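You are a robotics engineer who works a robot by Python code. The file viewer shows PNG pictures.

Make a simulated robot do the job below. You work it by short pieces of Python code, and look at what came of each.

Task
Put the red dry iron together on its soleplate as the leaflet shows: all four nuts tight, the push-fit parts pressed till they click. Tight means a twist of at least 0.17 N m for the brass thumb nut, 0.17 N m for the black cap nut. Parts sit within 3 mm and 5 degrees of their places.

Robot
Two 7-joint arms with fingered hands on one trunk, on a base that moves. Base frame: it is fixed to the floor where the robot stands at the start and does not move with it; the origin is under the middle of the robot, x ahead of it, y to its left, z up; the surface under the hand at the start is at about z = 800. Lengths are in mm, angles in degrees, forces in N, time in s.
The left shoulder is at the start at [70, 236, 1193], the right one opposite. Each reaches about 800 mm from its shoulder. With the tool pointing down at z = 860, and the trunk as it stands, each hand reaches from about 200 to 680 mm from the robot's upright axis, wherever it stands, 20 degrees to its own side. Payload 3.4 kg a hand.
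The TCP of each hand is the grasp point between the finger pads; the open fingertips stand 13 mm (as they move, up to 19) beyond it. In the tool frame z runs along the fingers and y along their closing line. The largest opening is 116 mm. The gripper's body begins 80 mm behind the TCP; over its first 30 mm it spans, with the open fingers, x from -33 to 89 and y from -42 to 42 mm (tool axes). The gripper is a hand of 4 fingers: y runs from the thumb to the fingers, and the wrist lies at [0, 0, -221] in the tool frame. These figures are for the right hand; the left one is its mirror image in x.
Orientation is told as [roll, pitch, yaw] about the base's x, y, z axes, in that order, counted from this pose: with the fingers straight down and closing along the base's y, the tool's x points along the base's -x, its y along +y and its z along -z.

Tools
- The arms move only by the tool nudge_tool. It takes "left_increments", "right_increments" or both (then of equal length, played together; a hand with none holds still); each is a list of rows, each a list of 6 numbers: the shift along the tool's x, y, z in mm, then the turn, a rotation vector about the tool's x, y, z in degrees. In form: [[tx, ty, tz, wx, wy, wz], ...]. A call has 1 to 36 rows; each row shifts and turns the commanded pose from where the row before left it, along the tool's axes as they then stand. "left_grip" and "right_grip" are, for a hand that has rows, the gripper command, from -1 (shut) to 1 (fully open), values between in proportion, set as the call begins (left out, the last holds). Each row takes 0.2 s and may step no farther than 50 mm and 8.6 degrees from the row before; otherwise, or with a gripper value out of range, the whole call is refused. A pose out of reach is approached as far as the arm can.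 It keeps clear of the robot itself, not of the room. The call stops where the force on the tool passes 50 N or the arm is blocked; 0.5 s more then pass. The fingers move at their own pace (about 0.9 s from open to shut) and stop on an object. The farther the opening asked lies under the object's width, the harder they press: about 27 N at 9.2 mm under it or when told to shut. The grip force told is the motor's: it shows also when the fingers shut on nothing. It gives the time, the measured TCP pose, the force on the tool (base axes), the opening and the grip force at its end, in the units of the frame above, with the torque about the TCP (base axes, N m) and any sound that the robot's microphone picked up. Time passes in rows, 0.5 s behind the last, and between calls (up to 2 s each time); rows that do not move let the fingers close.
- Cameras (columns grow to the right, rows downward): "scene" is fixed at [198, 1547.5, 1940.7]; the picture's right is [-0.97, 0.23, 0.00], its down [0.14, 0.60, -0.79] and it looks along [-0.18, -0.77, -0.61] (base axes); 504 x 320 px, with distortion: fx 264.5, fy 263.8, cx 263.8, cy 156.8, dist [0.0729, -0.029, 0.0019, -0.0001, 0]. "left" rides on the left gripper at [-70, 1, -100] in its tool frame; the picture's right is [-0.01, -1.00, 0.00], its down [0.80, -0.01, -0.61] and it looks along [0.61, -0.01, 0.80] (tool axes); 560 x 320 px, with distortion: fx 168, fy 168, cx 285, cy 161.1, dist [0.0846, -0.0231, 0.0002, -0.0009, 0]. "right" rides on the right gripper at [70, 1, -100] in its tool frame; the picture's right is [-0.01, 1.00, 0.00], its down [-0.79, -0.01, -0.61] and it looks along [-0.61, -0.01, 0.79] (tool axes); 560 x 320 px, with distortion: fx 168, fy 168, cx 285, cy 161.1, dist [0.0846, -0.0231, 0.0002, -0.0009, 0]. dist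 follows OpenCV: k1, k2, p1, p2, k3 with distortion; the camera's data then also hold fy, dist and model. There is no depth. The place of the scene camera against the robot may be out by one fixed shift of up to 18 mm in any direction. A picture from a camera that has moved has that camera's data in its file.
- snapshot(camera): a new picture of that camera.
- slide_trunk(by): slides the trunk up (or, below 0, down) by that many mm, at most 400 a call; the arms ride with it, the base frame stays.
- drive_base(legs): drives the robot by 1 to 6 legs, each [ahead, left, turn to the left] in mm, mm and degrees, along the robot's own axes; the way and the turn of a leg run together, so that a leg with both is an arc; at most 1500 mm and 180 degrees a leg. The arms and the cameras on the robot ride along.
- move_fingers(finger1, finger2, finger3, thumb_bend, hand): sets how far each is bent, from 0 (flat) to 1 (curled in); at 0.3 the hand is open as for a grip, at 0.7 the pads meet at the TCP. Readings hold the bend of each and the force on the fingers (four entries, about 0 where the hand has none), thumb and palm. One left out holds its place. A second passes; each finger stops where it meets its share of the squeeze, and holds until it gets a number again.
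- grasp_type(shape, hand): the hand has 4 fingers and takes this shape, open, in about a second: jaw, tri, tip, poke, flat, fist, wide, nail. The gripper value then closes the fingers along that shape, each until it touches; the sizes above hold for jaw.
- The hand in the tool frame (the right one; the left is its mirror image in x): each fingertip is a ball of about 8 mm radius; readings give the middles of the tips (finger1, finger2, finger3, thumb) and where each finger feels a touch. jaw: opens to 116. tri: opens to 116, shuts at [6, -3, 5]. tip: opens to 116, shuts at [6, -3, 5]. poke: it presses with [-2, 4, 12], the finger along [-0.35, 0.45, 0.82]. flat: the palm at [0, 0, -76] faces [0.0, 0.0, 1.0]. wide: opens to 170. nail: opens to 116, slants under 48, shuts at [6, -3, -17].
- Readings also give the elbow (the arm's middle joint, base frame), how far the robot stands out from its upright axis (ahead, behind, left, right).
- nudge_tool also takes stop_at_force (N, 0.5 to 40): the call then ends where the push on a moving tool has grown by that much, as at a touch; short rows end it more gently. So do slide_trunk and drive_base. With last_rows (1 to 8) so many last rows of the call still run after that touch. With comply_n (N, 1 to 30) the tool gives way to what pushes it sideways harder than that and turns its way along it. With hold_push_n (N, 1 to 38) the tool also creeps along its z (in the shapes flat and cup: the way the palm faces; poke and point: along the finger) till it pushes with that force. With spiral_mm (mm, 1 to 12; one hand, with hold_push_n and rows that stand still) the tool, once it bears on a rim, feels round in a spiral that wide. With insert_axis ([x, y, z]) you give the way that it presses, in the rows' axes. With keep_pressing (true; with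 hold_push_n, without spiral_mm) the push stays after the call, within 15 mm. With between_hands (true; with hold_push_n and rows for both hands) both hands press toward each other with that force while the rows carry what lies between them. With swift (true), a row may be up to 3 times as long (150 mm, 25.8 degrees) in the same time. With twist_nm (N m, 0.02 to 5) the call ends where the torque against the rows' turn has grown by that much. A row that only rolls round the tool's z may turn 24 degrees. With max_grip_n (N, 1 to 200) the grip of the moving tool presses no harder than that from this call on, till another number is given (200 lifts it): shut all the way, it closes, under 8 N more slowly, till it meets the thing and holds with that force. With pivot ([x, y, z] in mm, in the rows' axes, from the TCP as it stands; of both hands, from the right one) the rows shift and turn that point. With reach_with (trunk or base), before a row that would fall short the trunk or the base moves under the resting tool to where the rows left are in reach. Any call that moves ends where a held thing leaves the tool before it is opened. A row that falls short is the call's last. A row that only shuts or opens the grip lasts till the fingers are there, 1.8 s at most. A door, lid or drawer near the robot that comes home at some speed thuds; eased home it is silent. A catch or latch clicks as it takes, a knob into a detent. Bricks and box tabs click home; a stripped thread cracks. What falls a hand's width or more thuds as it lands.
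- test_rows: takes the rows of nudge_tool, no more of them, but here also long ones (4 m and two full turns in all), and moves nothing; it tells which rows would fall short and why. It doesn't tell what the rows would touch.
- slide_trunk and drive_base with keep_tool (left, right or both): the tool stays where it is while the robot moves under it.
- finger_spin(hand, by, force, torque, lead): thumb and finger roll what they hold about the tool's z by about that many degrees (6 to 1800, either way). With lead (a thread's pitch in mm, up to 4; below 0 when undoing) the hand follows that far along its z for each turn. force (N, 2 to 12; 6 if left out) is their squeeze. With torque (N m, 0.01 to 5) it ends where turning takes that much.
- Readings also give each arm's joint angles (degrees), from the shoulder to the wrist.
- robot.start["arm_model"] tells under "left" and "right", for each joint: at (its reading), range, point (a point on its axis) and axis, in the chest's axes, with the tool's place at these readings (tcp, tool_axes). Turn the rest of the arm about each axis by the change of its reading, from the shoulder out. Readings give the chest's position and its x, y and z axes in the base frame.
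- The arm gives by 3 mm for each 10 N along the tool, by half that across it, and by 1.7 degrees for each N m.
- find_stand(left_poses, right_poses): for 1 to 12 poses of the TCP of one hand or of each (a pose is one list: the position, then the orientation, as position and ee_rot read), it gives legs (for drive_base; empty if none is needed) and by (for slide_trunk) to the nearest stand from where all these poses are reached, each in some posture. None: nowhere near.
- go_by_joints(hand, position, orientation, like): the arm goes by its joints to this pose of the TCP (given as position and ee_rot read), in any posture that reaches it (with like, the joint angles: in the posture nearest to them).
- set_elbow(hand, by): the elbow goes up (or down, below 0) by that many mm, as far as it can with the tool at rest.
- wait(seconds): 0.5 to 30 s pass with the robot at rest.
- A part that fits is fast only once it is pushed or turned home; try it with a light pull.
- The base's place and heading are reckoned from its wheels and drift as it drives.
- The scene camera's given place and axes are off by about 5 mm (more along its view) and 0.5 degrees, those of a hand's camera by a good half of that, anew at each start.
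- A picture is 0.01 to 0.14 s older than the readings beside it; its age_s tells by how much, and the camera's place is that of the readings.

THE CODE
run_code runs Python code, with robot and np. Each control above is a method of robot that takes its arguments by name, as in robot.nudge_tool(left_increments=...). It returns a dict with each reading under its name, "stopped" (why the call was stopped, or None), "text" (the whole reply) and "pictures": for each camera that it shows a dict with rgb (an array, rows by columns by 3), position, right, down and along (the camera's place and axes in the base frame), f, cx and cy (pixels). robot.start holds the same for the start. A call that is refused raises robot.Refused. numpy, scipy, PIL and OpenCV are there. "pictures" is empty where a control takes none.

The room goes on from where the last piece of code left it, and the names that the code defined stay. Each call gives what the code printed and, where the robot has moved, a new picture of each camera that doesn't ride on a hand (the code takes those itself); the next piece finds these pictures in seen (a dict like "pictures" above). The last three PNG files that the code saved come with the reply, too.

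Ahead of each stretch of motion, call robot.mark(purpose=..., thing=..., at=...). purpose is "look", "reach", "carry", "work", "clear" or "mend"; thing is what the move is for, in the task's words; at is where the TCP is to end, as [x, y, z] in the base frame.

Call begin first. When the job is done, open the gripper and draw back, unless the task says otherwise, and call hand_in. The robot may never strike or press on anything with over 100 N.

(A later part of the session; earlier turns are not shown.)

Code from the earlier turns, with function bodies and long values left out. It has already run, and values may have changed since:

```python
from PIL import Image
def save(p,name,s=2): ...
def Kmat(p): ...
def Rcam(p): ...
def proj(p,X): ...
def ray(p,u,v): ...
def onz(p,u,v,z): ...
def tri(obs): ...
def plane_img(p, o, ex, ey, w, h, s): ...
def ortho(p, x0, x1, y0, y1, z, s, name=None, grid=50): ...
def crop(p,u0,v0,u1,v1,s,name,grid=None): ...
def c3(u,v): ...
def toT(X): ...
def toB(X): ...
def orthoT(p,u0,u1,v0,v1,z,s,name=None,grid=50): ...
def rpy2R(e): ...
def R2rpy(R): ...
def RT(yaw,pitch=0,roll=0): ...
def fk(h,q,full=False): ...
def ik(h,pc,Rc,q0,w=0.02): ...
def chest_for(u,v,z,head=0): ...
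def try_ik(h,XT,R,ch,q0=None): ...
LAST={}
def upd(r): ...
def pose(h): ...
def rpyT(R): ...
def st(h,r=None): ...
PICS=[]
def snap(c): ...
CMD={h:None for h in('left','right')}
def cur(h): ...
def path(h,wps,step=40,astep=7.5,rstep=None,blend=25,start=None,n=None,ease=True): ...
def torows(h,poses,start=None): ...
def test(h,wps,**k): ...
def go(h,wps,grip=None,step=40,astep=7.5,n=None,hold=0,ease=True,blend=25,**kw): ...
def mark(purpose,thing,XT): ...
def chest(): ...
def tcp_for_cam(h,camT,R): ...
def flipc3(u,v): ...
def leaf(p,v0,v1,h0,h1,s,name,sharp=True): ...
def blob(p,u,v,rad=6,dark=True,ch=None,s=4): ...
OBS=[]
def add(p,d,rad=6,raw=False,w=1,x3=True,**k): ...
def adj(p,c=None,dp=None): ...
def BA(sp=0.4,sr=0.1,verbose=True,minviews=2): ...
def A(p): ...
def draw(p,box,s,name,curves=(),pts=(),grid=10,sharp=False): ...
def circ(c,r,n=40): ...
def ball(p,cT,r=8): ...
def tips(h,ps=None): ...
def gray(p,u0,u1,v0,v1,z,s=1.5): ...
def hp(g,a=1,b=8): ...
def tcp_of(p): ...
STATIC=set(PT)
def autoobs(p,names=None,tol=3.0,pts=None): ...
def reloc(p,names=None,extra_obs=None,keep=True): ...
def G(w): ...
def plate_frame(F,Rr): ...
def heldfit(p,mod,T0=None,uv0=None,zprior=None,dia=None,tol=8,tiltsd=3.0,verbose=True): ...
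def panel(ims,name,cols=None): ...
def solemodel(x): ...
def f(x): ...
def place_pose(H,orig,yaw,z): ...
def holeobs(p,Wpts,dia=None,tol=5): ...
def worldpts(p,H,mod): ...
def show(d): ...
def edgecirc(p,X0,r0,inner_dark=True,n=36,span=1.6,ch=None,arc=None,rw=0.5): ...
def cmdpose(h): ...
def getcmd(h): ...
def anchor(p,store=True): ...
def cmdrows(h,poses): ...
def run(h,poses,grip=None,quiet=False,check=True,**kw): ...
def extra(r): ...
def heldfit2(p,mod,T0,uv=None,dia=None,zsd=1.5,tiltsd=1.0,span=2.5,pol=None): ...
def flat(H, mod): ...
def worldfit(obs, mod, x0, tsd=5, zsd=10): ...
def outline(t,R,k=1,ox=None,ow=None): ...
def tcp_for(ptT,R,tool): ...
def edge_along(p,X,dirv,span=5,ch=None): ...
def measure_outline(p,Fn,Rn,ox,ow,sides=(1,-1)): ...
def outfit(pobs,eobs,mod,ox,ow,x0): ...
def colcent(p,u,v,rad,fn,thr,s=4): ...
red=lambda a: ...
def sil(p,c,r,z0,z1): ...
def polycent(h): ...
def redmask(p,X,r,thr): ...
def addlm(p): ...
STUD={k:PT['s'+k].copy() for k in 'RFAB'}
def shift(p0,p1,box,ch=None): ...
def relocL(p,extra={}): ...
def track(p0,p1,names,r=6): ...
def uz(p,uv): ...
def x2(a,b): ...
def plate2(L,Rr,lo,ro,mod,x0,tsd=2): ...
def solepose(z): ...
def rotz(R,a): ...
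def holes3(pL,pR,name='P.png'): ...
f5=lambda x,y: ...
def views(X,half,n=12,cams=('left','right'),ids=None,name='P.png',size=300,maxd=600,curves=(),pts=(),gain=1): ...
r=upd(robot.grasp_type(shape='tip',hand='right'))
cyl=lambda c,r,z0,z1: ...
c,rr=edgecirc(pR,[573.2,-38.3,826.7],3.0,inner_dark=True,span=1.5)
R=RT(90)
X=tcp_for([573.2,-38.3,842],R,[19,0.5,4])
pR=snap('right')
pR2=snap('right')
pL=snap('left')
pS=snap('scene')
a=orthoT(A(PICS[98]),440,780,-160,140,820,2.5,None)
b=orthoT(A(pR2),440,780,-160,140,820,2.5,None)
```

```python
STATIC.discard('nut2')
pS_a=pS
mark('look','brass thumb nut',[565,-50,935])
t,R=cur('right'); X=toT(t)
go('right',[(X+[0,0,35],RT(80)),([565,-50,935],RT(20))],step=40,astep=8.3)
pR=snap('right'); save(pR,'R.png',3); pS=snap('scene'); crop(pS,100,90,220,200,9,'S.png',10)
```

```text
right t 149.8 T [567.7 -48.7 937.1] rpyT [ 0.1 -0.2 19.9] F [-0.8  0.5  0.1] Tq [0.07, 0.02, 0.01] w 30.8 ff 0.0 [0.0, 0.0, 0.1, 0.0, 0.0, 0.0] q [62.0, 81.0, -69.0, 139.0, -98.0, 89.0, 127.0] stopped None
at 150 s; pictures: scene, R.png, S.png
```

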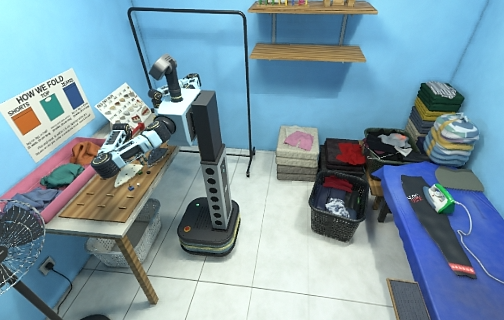

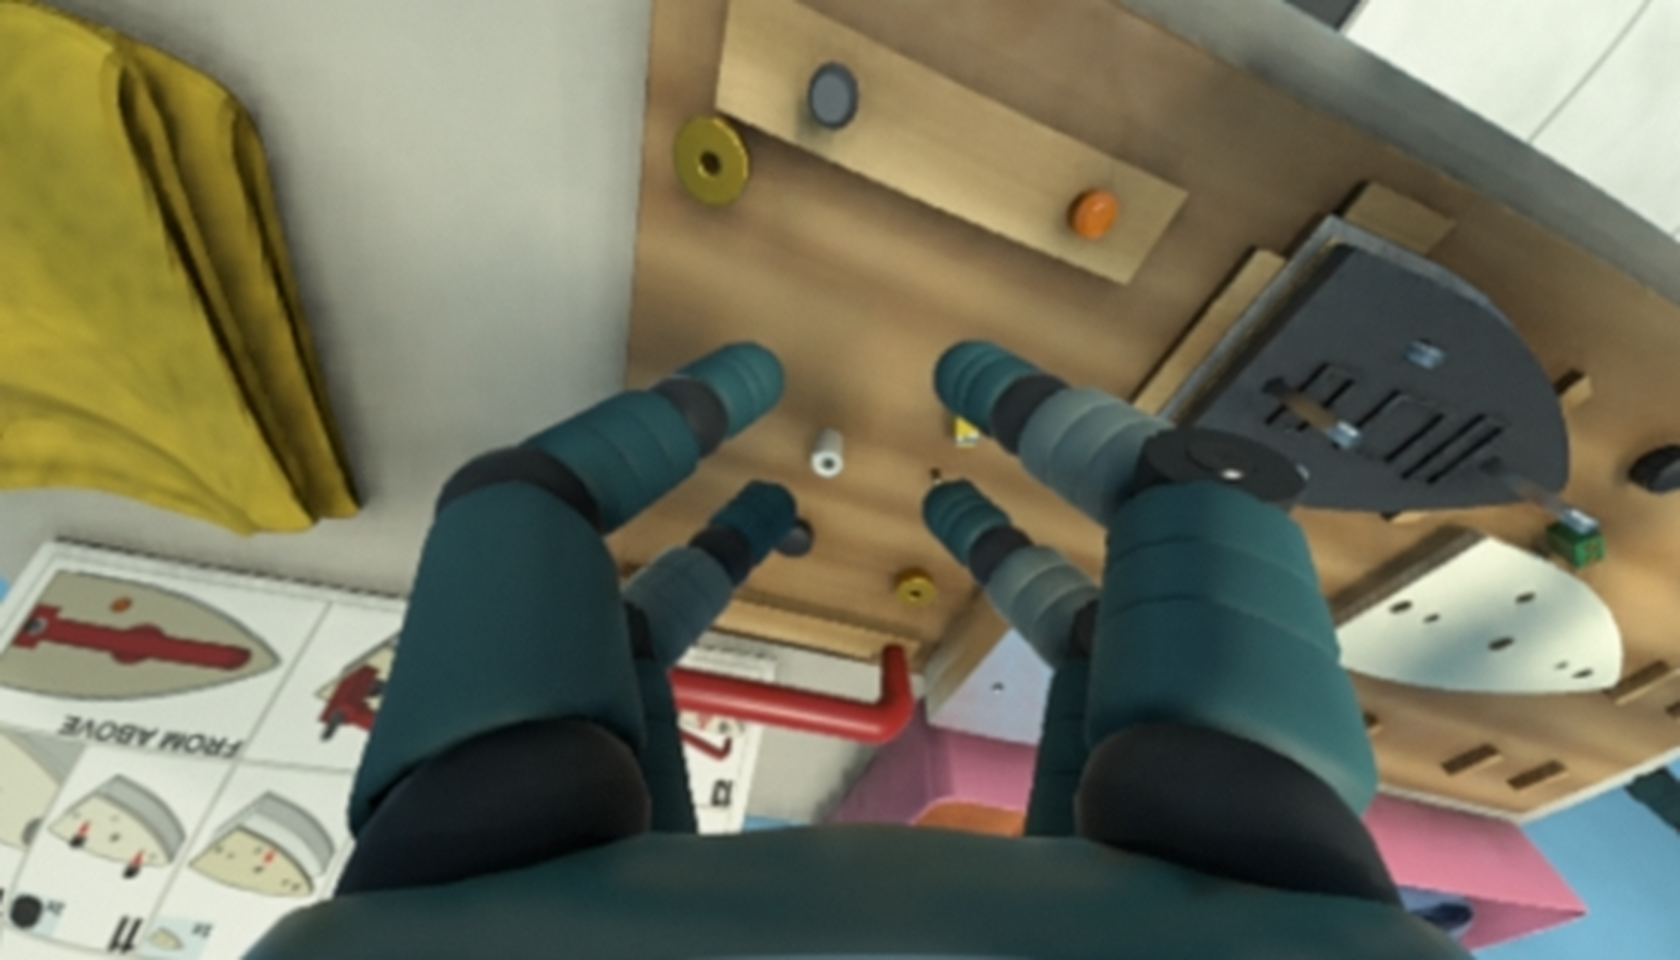

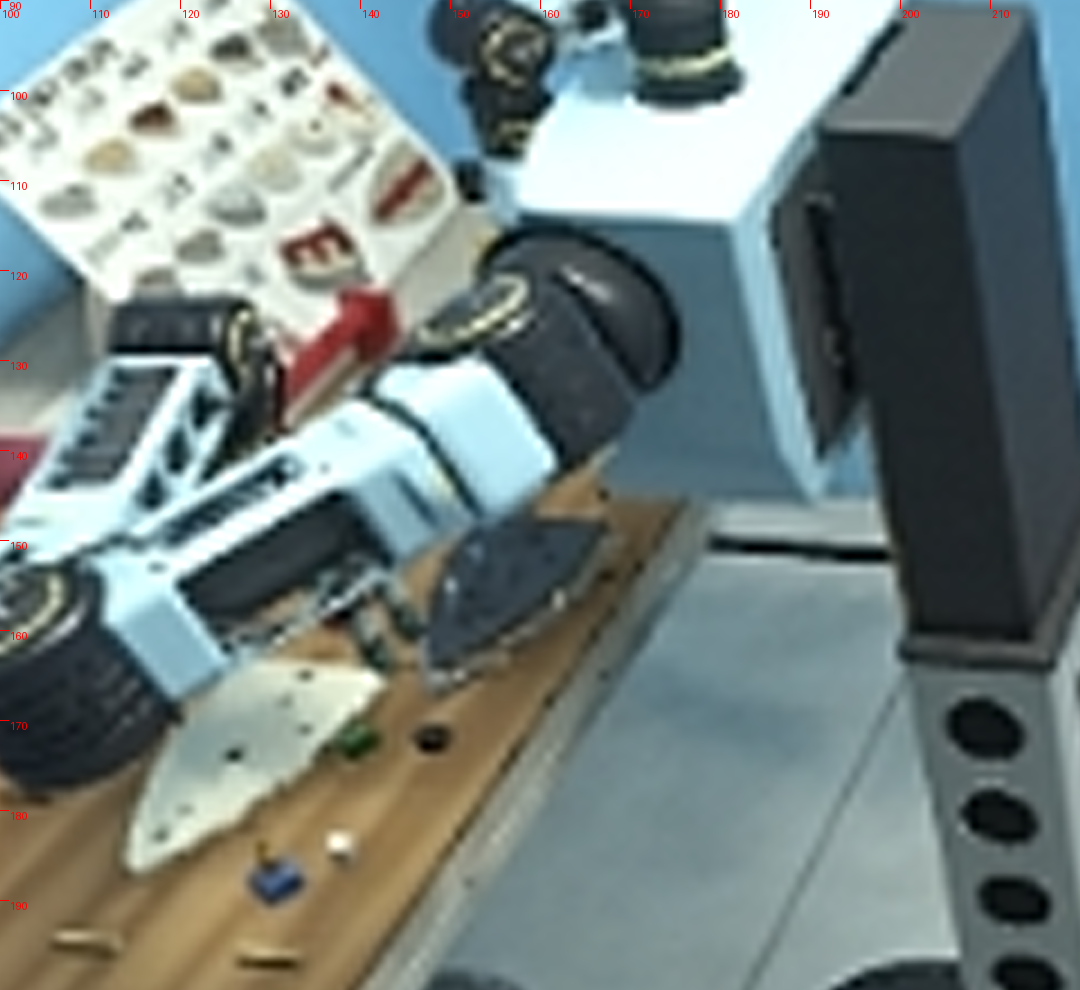

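```python
relocL(pR); anchor(pR)
u,v=blob(pR,*c3(709,162),5); X=toT(onz(A(pR),u,v,826.7)); print(X)
c,rr=edgecirc(pR,X,12,inner_dark=True,span=3,ch=[0,0,1.],rw=0.05); print(c,rr)
c2,rr=edgecirc(pR,X,3.4,inner_dark=True,span=1.5,rw=0.05); print(c2,rr)
a=crop(pR,215,25,265,85,14,None,5); b=crop(PICS[98],257,85,307,145,14,None,5); panel([a,b],'P.png')
orthoT(A(pR),470,620,-170,-20,826.7,6,'Q.png',grid=10)
```

```text
reloc 103 [0.1 0.1 0.1] [0.0, -0.02, 0.01] {'cR': 0.0, 'spR': 0.0}
anchor right [565.5 -50.7 936.7] [0.13, -0.13, 20.07] | vs plan [ 0.5 -0.7  1.7] | vs reading [-2.1 -2.  -0.4] | cmd-act [ 0.8  0.1 -1.3] [-0.17, 0.09, -0.15]
[ 538.6 -112.4  826.7]
[ 539.3 -112.4  826.7] 12.65
[ 538.8 -112.4  826.7] 3.12
at 150 s; pictures: scene, P.png, Q.png
```

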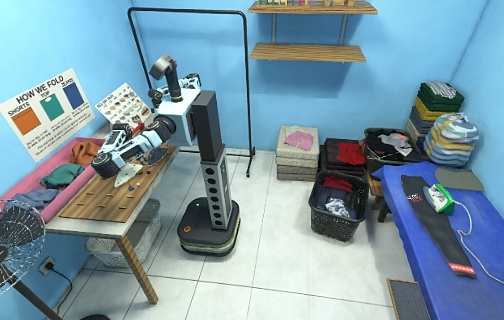

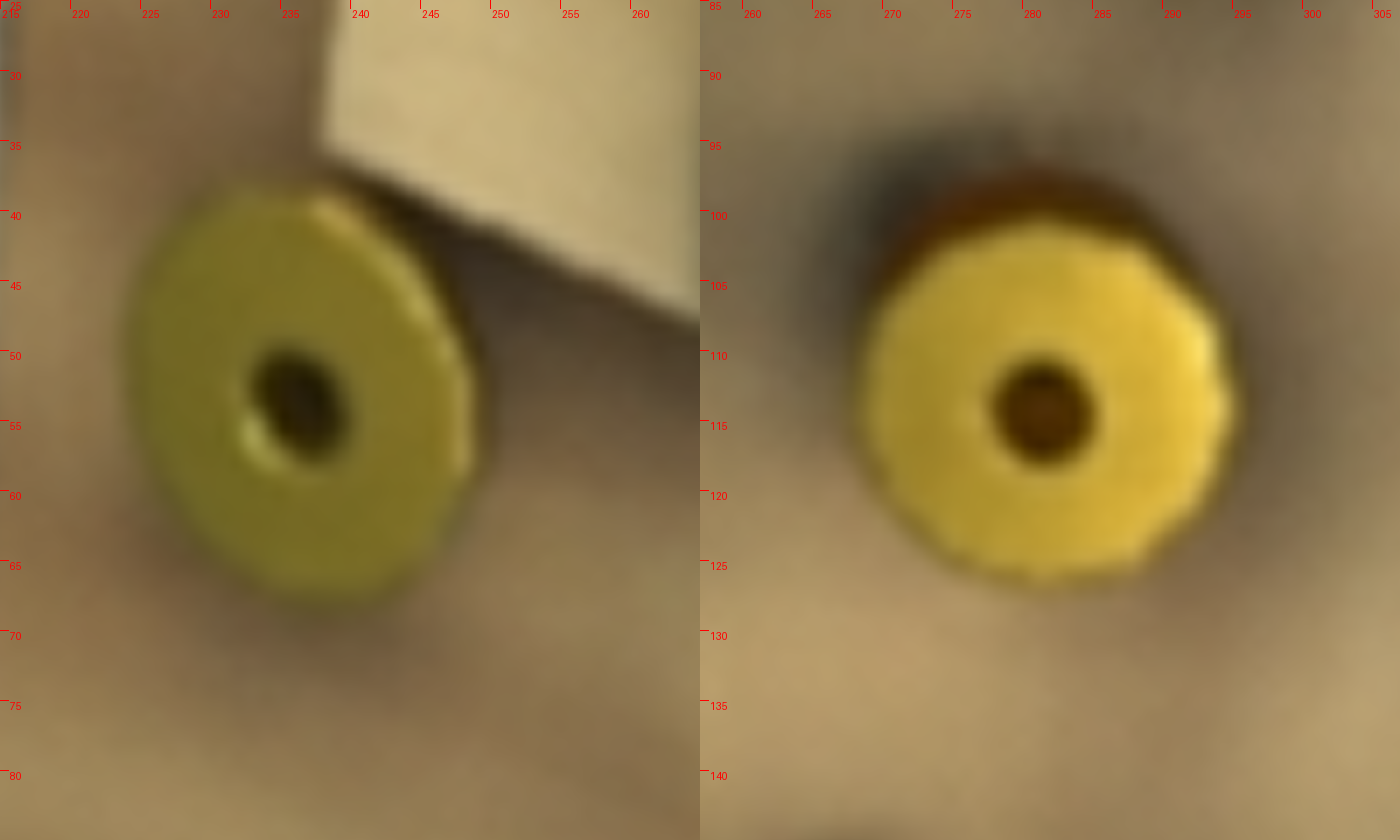

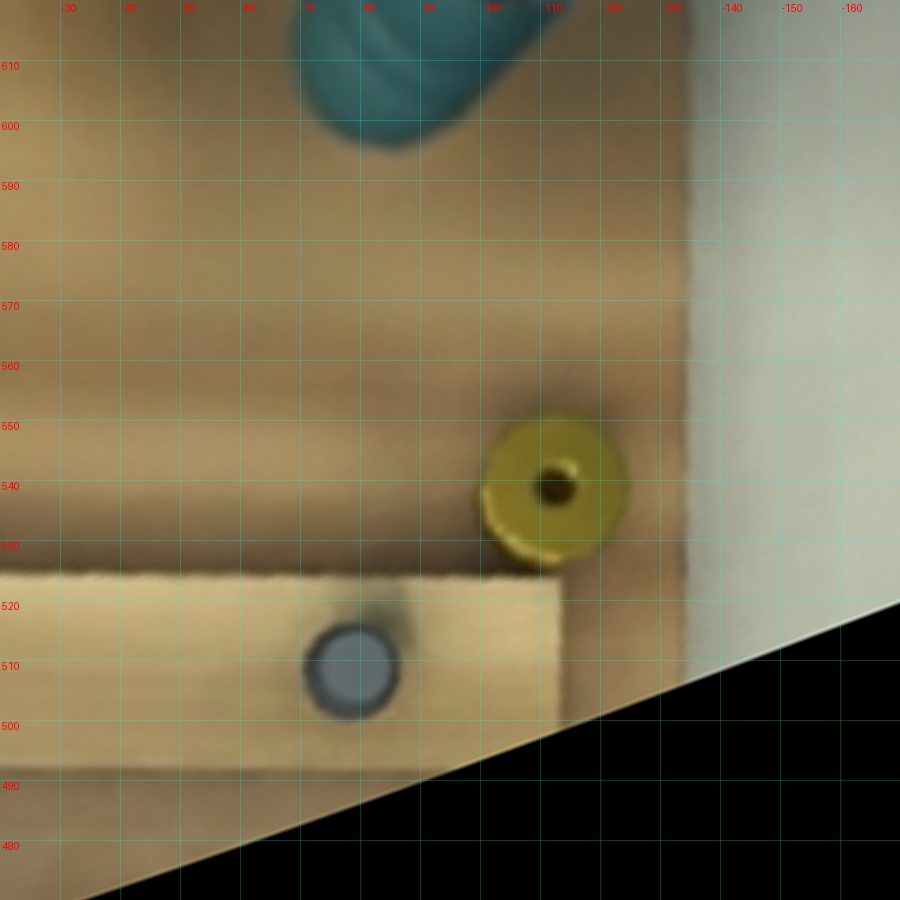

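```python
R=RT(0); N=np.array([538.9,-112.4,821.5]); Xg=tcp_for(N,R,[19.3,0,5.2]); print(Xg)
mark('reach','brass thumb nut',Xg)
go('right',[(Xg+[2,8,62],RT(2)),(Xg+[0,0,22],R,20)],grip=G(38),step=35,hold=1)
pR=snap('right'); relocL(pR); anchor(pR); save(pR,'R.png',3)
u,v=blob(pR,*proj(A(pR),toB([538.9,-112.4,826.7])),6); print(toT(onz(A(pR),u,v,826.7)), tips('right',cur('right')))
```

```text
[ 558.2 -112.4  826.7]
right t 151.5 T [ 558.4 -113.4  848.5] rpyT [ 0.1  0.  -0.1] F [0.  0.  0.1] Tq [-0.01, -0.0, -0.01] w 37.2 ff 0.1 [0.0, 0.1, 0.1, 0.0, 0.0, 0.1] q [50.0, 89.0, -76.0, 132.0, -109.0, 71.0, 136.0] stopped None
reloc 105 [-0.1 -0.1 -0.5] [-0.03, 0.06, -0.0] {'cC': 0.1}
anchor right [ 556.8 -115.6  847.1] [-0.02, 0.08, 0.02] | vs plan [-1.4 -3.2 -1.6] | vs reading [-1.7 -2.3 -1.4] | cmd-act [1.6 3.8 1.4] [-0.0, -0.06, -0.02]
[ 538.4 -113.   826.7] [[ 537.7  -89.1  842. ]
 [ 576.   -88.6  842.5]
 [ 575.9 -143.7  841.6]
 [ 537.2 -143.1  842.5]]
at 152 s; pictures: scene, R.png
```

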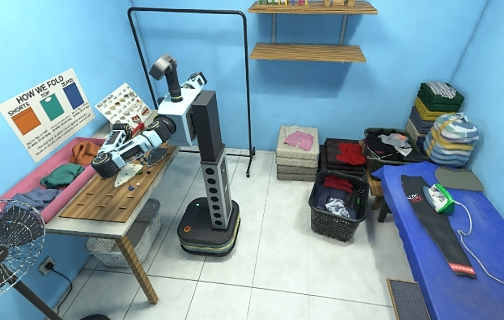

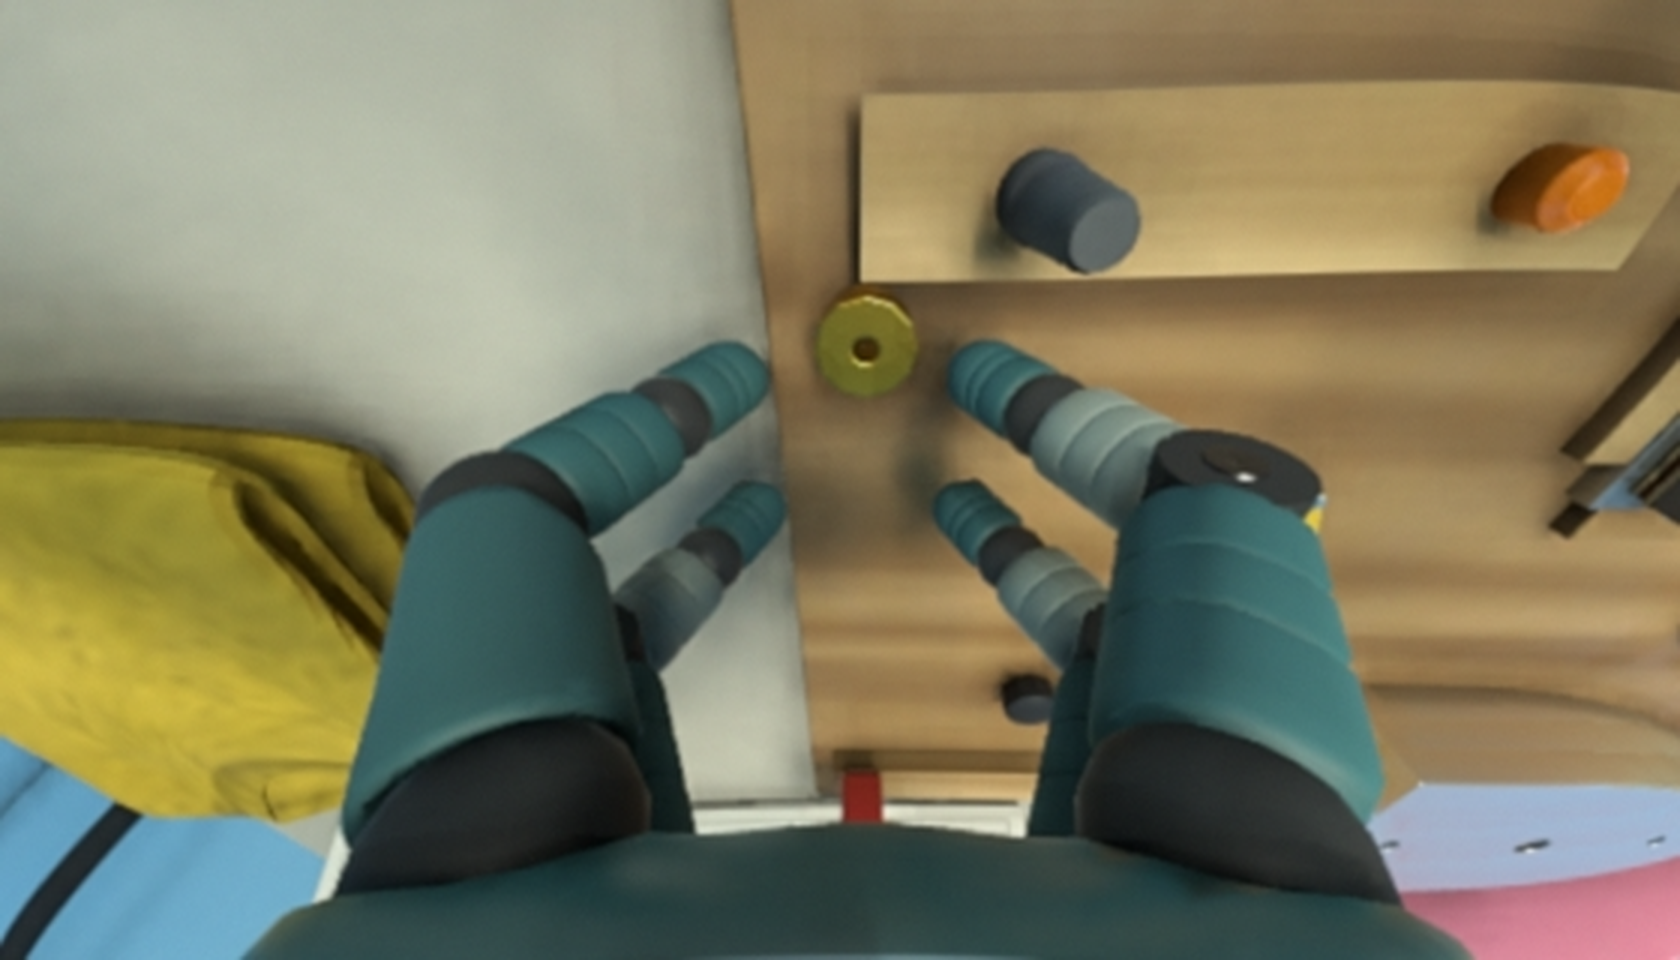

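```python
R=RT(0); Xg=tcp_for([538.5,-112.9,821.7],R,[19.3,0,5.2])
go('right',[(Xg,R)],step=8,hold=1)
pR=snap('right'); u,v=blob(pR,*proj(A(pR),toB([538.9,-112.4,826.7])),7); t,Rr=tcp_of(pR); print('nut in tool',Rr.T@(onz(A(pR),u,v,826.7)-t), LAST['right_fingertips'])
crop(pR,220,80,350,190,9,'R.png',10)
```

```text
right t 152.8 T [ 561.  -109.8  827.8] rpyT [ 0.1 -0.1 -0.1] F [-0.   0.3 -0.4] Tq [0.01, -0.01, 0.02] w 37.2 ff 0.0 [0.0, 0.1, 0.0, 0.1, 0.0, 0.1] q [48.0, 86.0, -78.0, 129.0, -112.0, 69.0, 137.0] stopped None
nut in tool [19.8 -1.2  1.4] [[19.1, 26.5, 5.1], [-19.2, 27.0, 4.6], [-19.1, -28.1, 5.5], [19.6, -27.5, 4.7]]
at 153 s; pictures: scene, R.png
```

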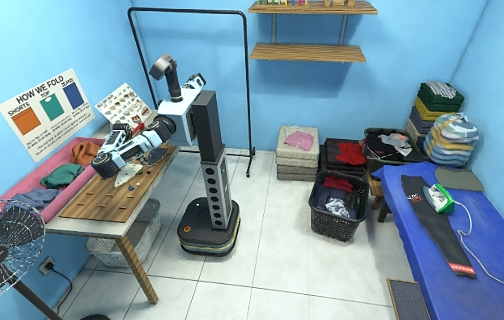

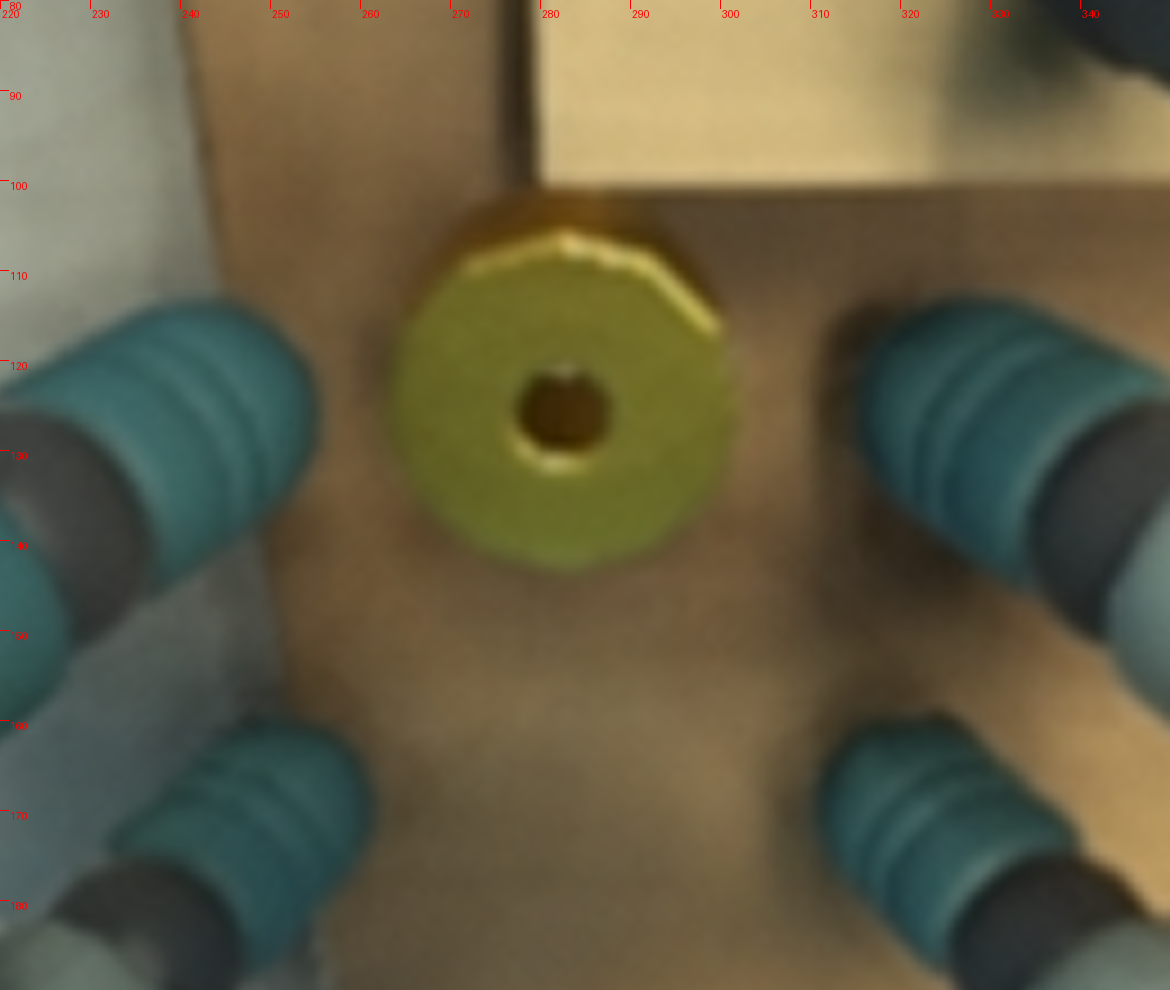

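```python
t,R=cur('right')
run('right',[(t,R)]*3,grip=-1,max_grip_n=14)
print(LAST['right_fingertips'],LAST.get('right_touch'))
pR=snap('right'); crop(pR,220,80,350,190,9,'R.png',10)
```

```text
right t 154.5 T [ 560.9 -110.1  827.6] rpyT [ 0.1 -0.1 -0.1] F [ 0.8 -0.9  0.2] Tq [0.0, -0.01, -0.04] w 13.8 ff 10.1 [7.4, 0.1, 0.0, 0.0, 7.6, 0.1] q [48.0, 86.0, -78.0, 129.0, -112.0, 69.0, 137.0] stopped None
[[19.3, 17.0, 4.8], [-18.9, 6.0, 4.3], [-19.3, -5.3, 4.3], [18.8, -18.5, 4.0]] [[21.1, 12.5, 3.6], None, None, [19.9, -13.3, 3.5]]
at 154 s; pictures: scene, R.png
```

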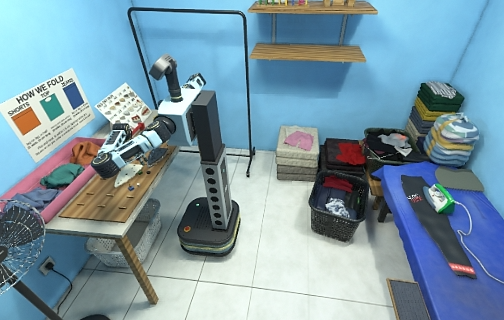

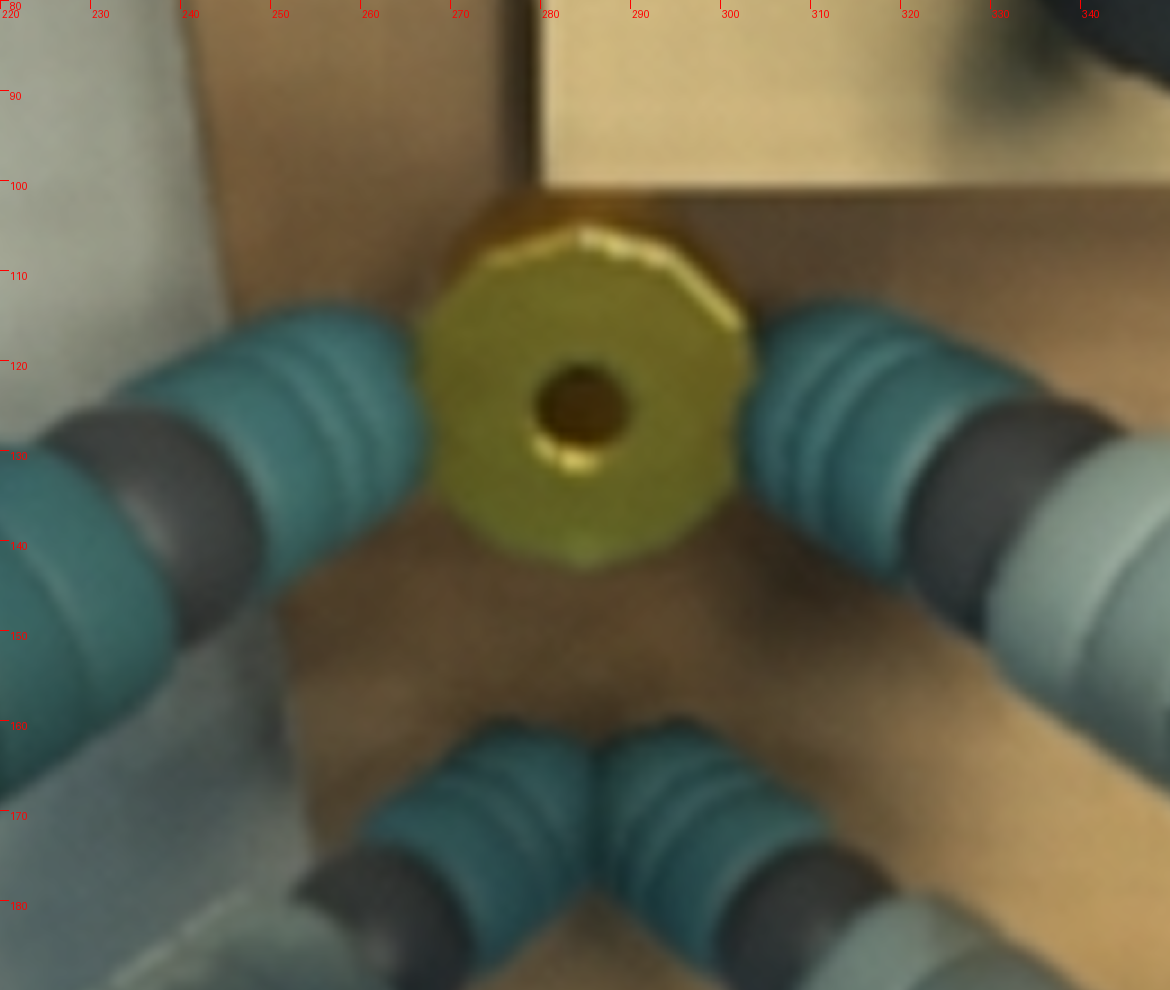

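```python
u,v=blob(pR,284.5,125.5,8); t,Rr=tcp_of(pR); NH=Rr.T@(onz(A(pR),u,v,826.7)-t); print(NH, toT(t))
NH[2]=1.0
def nutpose(c,yaw,ztop,NHx=None):
    R=RT(yaw); return tcp_for([c[0],c[1],ztop],R,NH if NHx is None else NHx),R
X0=toT(cur('right')[0])
Xh,Rh=nutpose(STUD['B'],100,868); print(Xh)
mark('carry','brass thumb nut',nutpose(STUD['B'],100,855)[0])
go('right',[(X0+[1,0,20],RT(0),14),(X0+[5,15,60],RT(8)),([575,60,905],RT(65)),(Xh+[6,-10,38],RT(98)),(Xh,Rh,18)],step=40,astep=8.3,hold=1)
pR=snap('right'); pL=snap('left'); relocL(pR); anchor(pR); save(pR,'R.png',3); crop(pL,230,160,330,250,11,'L.png',10)
```

```text
[20.4  0.1  1.3] [ 558.3 -111.   828. ]
[565.  182.2 869. ]
right t 159.4 T [565.2 181.7 870. ] rpyT [  0.1  -0.1 100. ] F [ 0.1  0.6 -0.4] Tq [-0.01, 0.03, 0.01] w 13.7 ff 6.1 [6.3, 0.0, 0.0, 0.0, 6.3, 0.0] q [66.0, 27.0, -88.0, 120.0, -113.0, 92.0, 81.0] stopped None
reloc 108 [-0.1  0.   0.2] [0.01, -0.01, -0.01] {'cF': 0.0, 'dial': 10.5}
anchor right [564.1 181.8 869.3] [0.12, -0.05, 100.05] | vs plan [-0.9 -0.4  0.3] | vs reading [-1.1  0.1 -0.7] | cmd-act [ 1.3  0.7 -0.2] [-0.04, -0.09, -0.1]
at 159 s; pictures: scene, R.png, L.png
```

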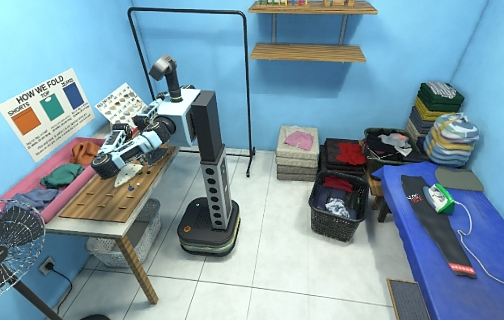

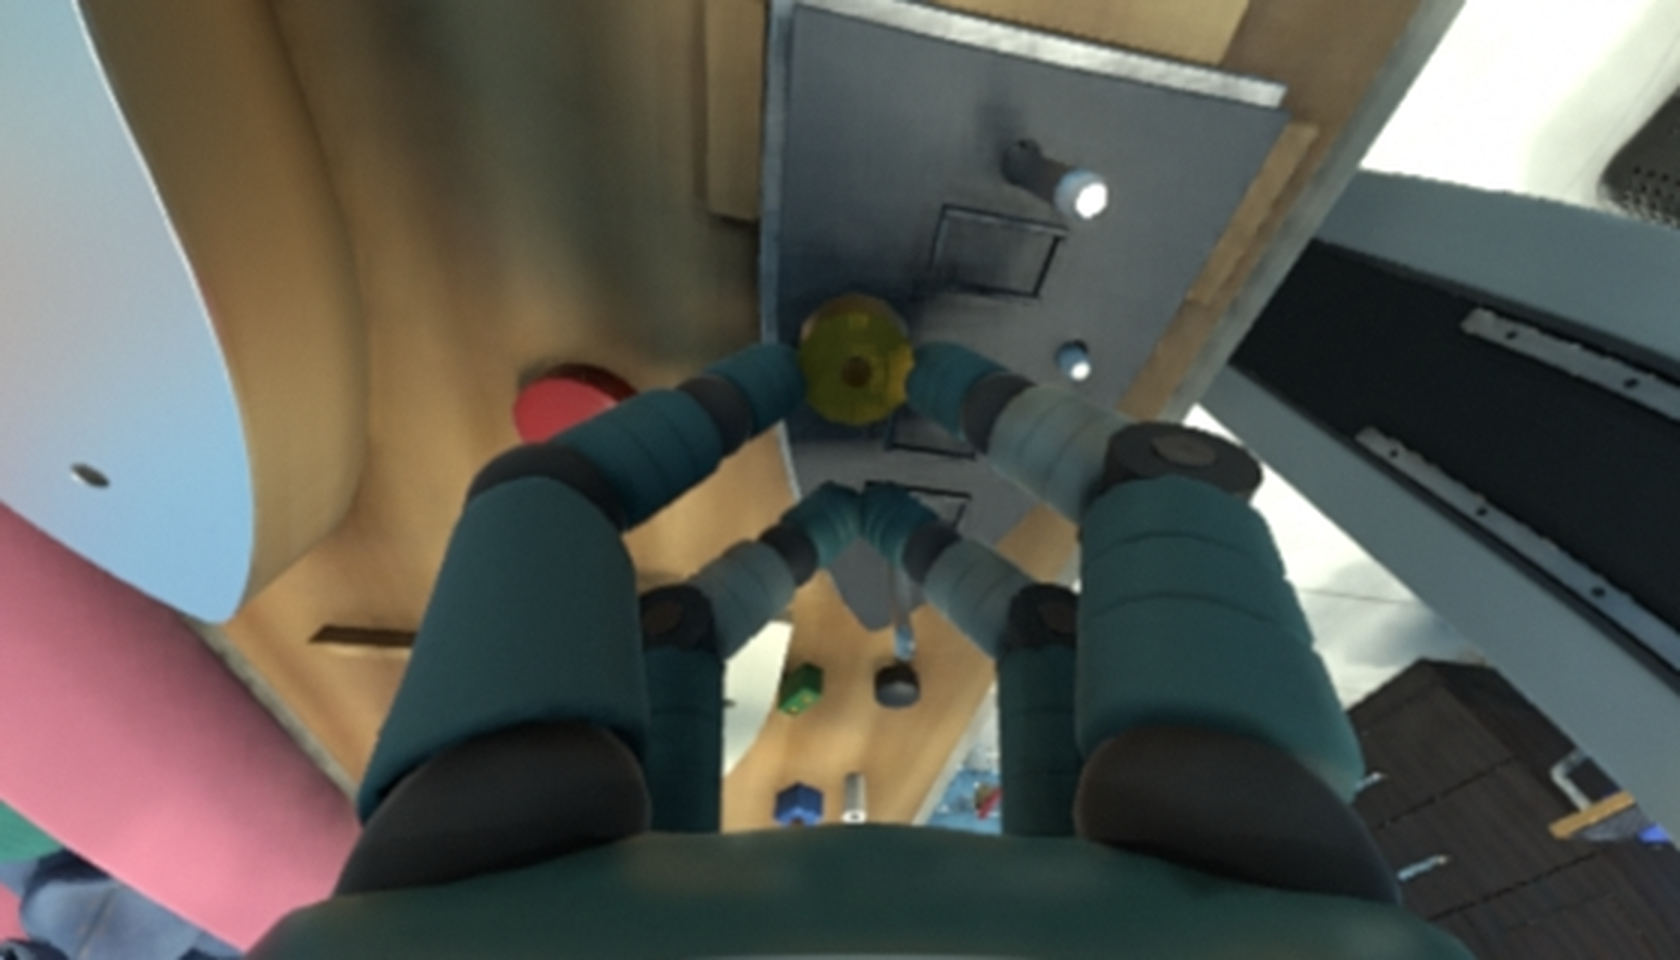

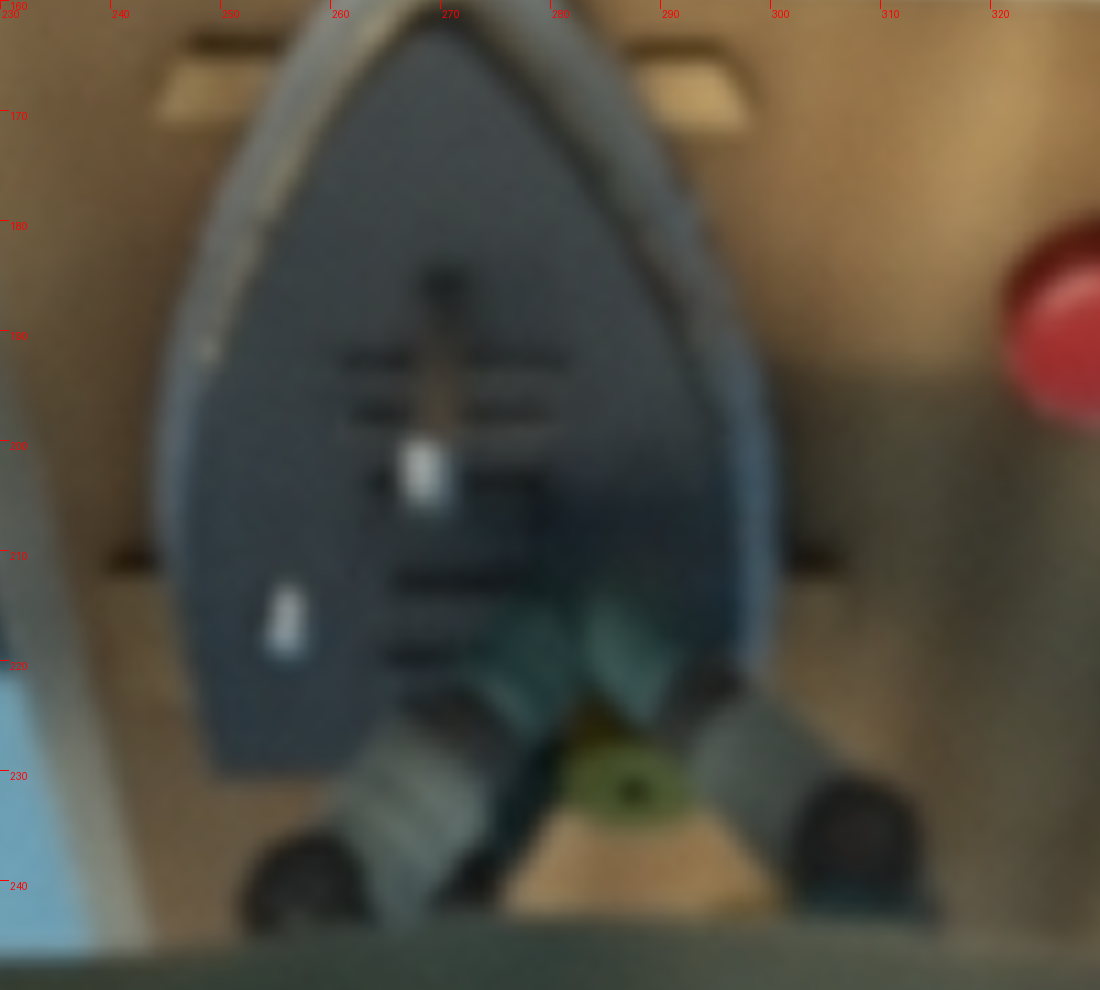

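```python
OBS[:]=[o for o in OBS if not(o[0]==pR['id'] and o[1]=='dial')]
uvR=blob(pR,*c3(1090,199),7,dark=False); uvA=blob(pR,*c3(1078,368),4.5,dark=False)
print('R',toT(onz(A(pR),*uvR,878.8)),'A',toT(onz(A(pR),*uvA,845.3)))
relocL(pL)
uvn=blob(pR,285,123.5,7); uvl=blob(pL,287.5,231.8,2.6)
X,e=tri([(A(pR),*uvn),(A(pL),*uvl)]); t,Rr=tcp_of(pR); print('nut top',toT(X),e,'tool',Rr.T@(X-t))
for z in (1,2,3,4):
    d=ray(A(pR),*uvn); o=Rr.T@(A(pR)['position']-t); dd=Rr.T@d; print(z,np.round(o+dd*(z-o[2])/dd[2],2))
a=crop(pR,255,90,315,150,12,None,5); b=crop(PICS[107],255,90,315,150,12,None,5)
a=Image.fromarray(np.clip(np.array(a)*2.0,0,255).astype(np.uint8)); panel([a,b],'P.png'); print(LAST['right_fingertips'],LAST['right_touch'])
```

```text
R [538.2 123.3 878.8] A [509.5 161.8 845.3]
reloc 109 [ 0.9  0.5 -0.2] [0.03, -0.05, 0.06] {'dial': 0.3}
nut top [568.4 161.4 868. ] [array([-1.7, -0.2]), array([-0.6,  0. ])] tool [20.9 -0.7  1.3]
1 [20.9  0.4  1. ]
2 [20.4  0.4  2. ]
3 [19.9  0.4  3. ]
4 [19.5  0.4  4. ]
[[19.3, 17.0, 4.8], [-18.9, 6.0, 4.3], [-19.1, -5.7, 4.6], [19.4, -18.3, 3.8]] [[20.3, 12.2, 5.7], None, None, [20.3, -13.9, 3.8]]
at 159 s; pictures: P.png
```

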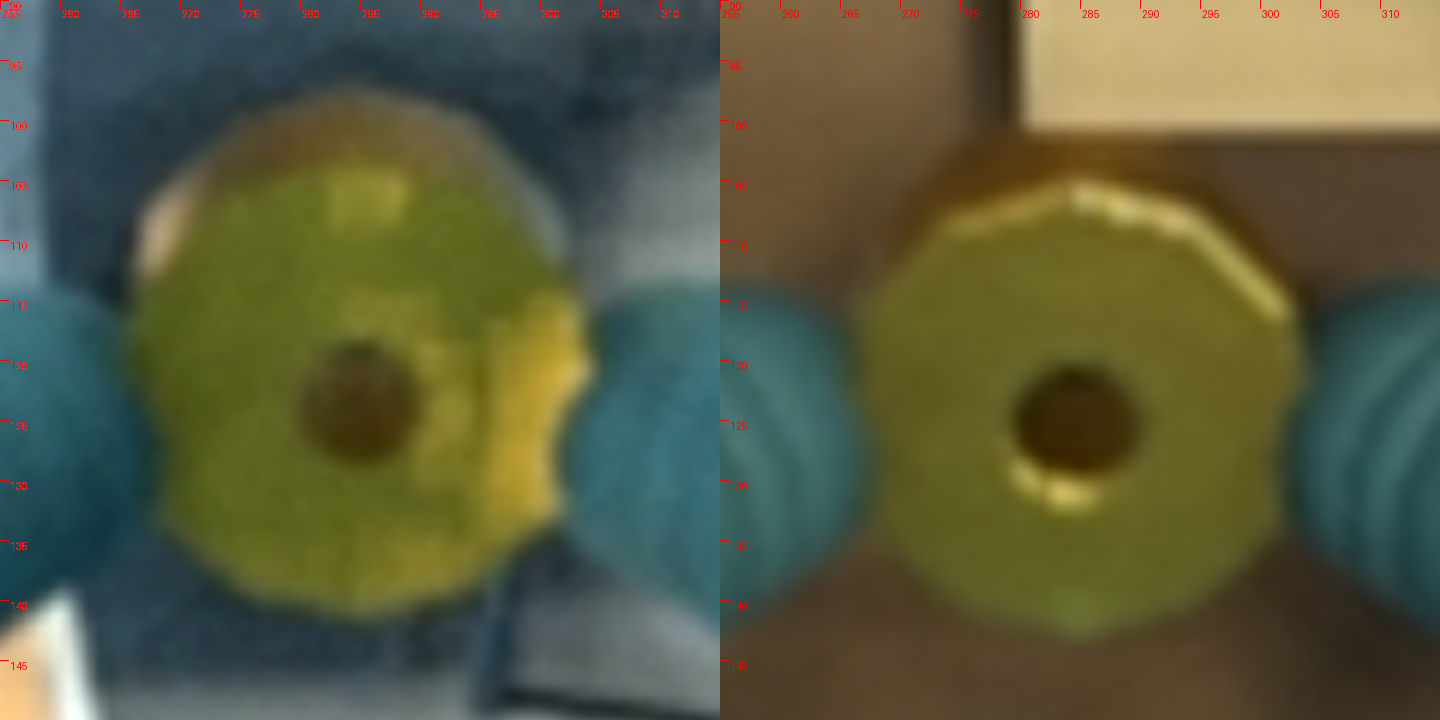

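```python
t,R=cur('right'); X=toT(t)
ps=[(toB(X+[0,-0.2,-z]),R) for z in (2.5,5,7,8.5,10,11.5,13,14.5,16,17.5,19)]
r=run('right',ps,stop_at_force=2.5)
pR=snap('right'); pL=snap('left'); print(LAST['right_fingertips'],LAST['right_touch'])
a=crop(pR,255,90,315,150,12,None,5); a=Image.fromarray(np.clip(np.array(a)*2.0,0,255).astype(np.uint8)); b=crop(pL,255,185,315,245,12,None,5); panel([a,b],'P.png')
```

```text
right t 161.9 T [564.6 181.7 853.1] rpyT [  0.1  -0.1 100. ] F [-0.7  1.7 -0.7] Tq [-0.01, 0.05, -0.01] w 13.7 ff 6.4 [6.3, 0.0, 0.1, 0.1, 6.2, 0.1] q [65.0, 27.0, -90.0, 118.0, -114.0, 91.0, 81.0] stopped stopped in row 10 (right hand): the force on the tool changed by as much as was asked; the commanded pose now lies on the row's line, as far along as the tool got
[[19.3, 17.0, 4.8], [-18.9, 6.0, 4.3], [-19.1, -5.7, 4.6], [17.8, -18.5, 3.9]] [[20.5, 11.6, 5.5], None, None, [21.8, -13.7, 3.4]]
at 162 s; pictures: scene, P.png
```

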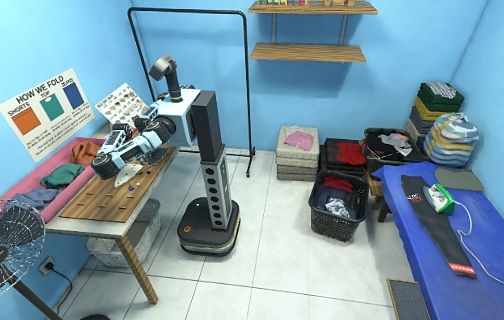

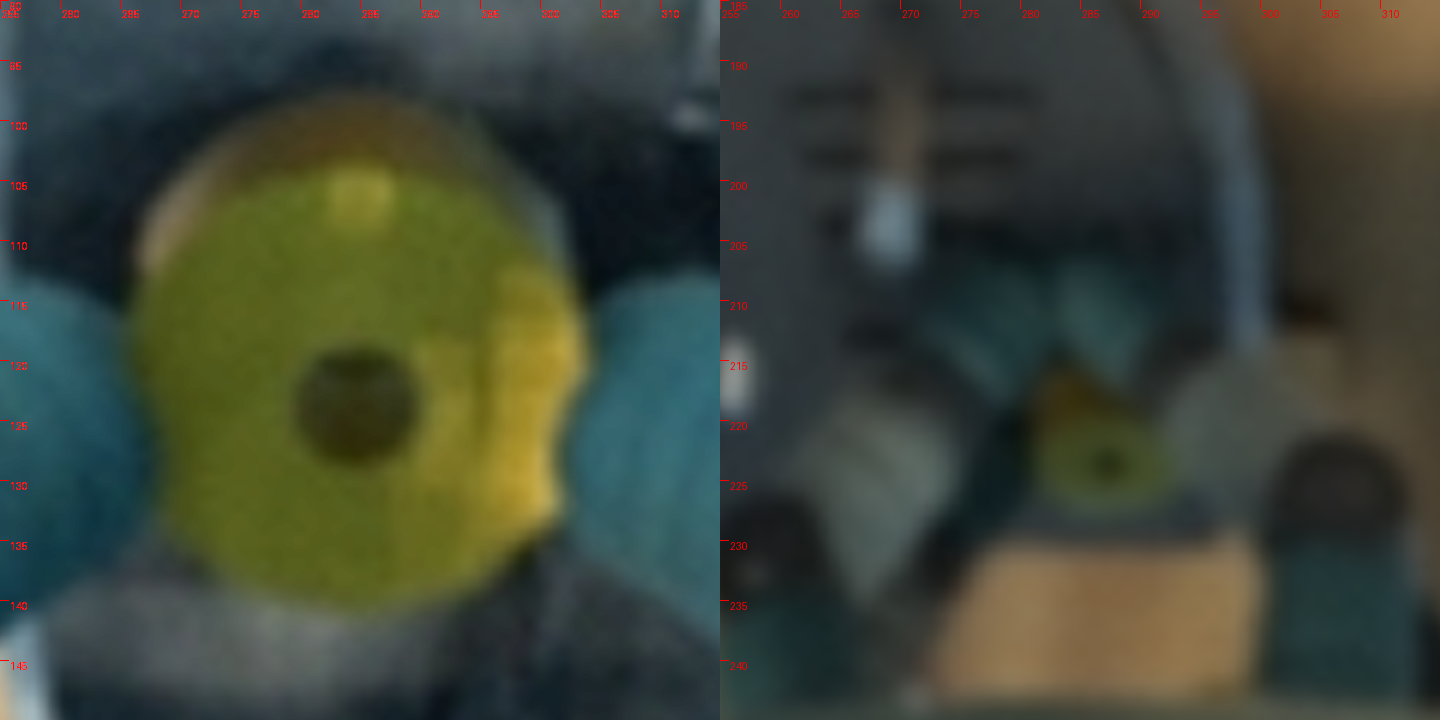

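```python
NH=np.array([20.4,0.3,1.5])
def nuttorque(h,piv):
    t,R=pose(h); F=np.array(LAST[h+'_force']); Tq=np.array(LAST[h+'_torque']); r_=R@np.array(piv)/1000
    return round(float((Tq-np.cross(r_,F))[2]),3)
def turn(h,deg,piv,stepdeg=8,**kw):
    n=int(np.ceil(abs(deg)/stepdeg)); rows=[[0,0,0,0,0,deg/n]]*n
    y0=rpyT(pose(h)[1])[2]; z0=pose(h)[0][2]
    r=upd(robot.nudge_tool(**{h+'_increments':rows},pivot=[float(x) for x in piv],**kw)); CMD[h]=None
    st(h); extra(r); t,R=pose(h)
    print('turned',round(y0-rpyT(R)[2],1),'dz',round(t[2]-z0,1),'axis at',toT(t+R@np.array(piv)),'nut torque',nuttorque(h,piv),LAST[h+'_fingertips'],LAST.get(h+'_touch'))
    return r
t,R=pose('right'); print('axis at',toT(t+R@NH))
mark('work','brass thumb nut',nutpose(STUD['B'],-5,850)[0])
r=turn('right',105,NH,hold_push_n=3,twist_nm=0.25,max_grip_n=24)
pR=snap('right'); pL=snap('left')
a=crop(pR,255,90,315,150,12,None,5); a=Image.fromarray(np.clip(np.array(a)*1.5,0,255).astype(np.uint8)); b=crop(pL,255,185,315,245,12,None,5); panel([a,b],'P.png'); save(pR,'R.png',3)
```

```text
axis at [567.8 161.6 851.6]
right t 165.3 T [591.9 159.1 852.3] rpyT [ 0.3 -0.1 -5.3] F [6.7 0.8 3.2] Tq [0.07, 0.02, -0.02] w 14.2 ff 24.0 [23.1, 0.0, 0.0, 0.0, 21.8, 0.0] q [50.0, 29.0, -73.0, 116.0, -124.0, 100.0, 174.0] stopped None
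turned 105.3 dz -0.8 axis at [571.6 161.3 850.8] nut torque 0.01 [[19.5, 15.3, 3.8], [-18.5, 5.2, 3.2], [-18.8, -5.3, 2.8], [19.0, -16.0, 2.4]] [[19.4, 11.2, 4.0], None, None, [21.4, -12.2, 2.8]]
at 165 s; pictures: scene, P.png, R.png
```

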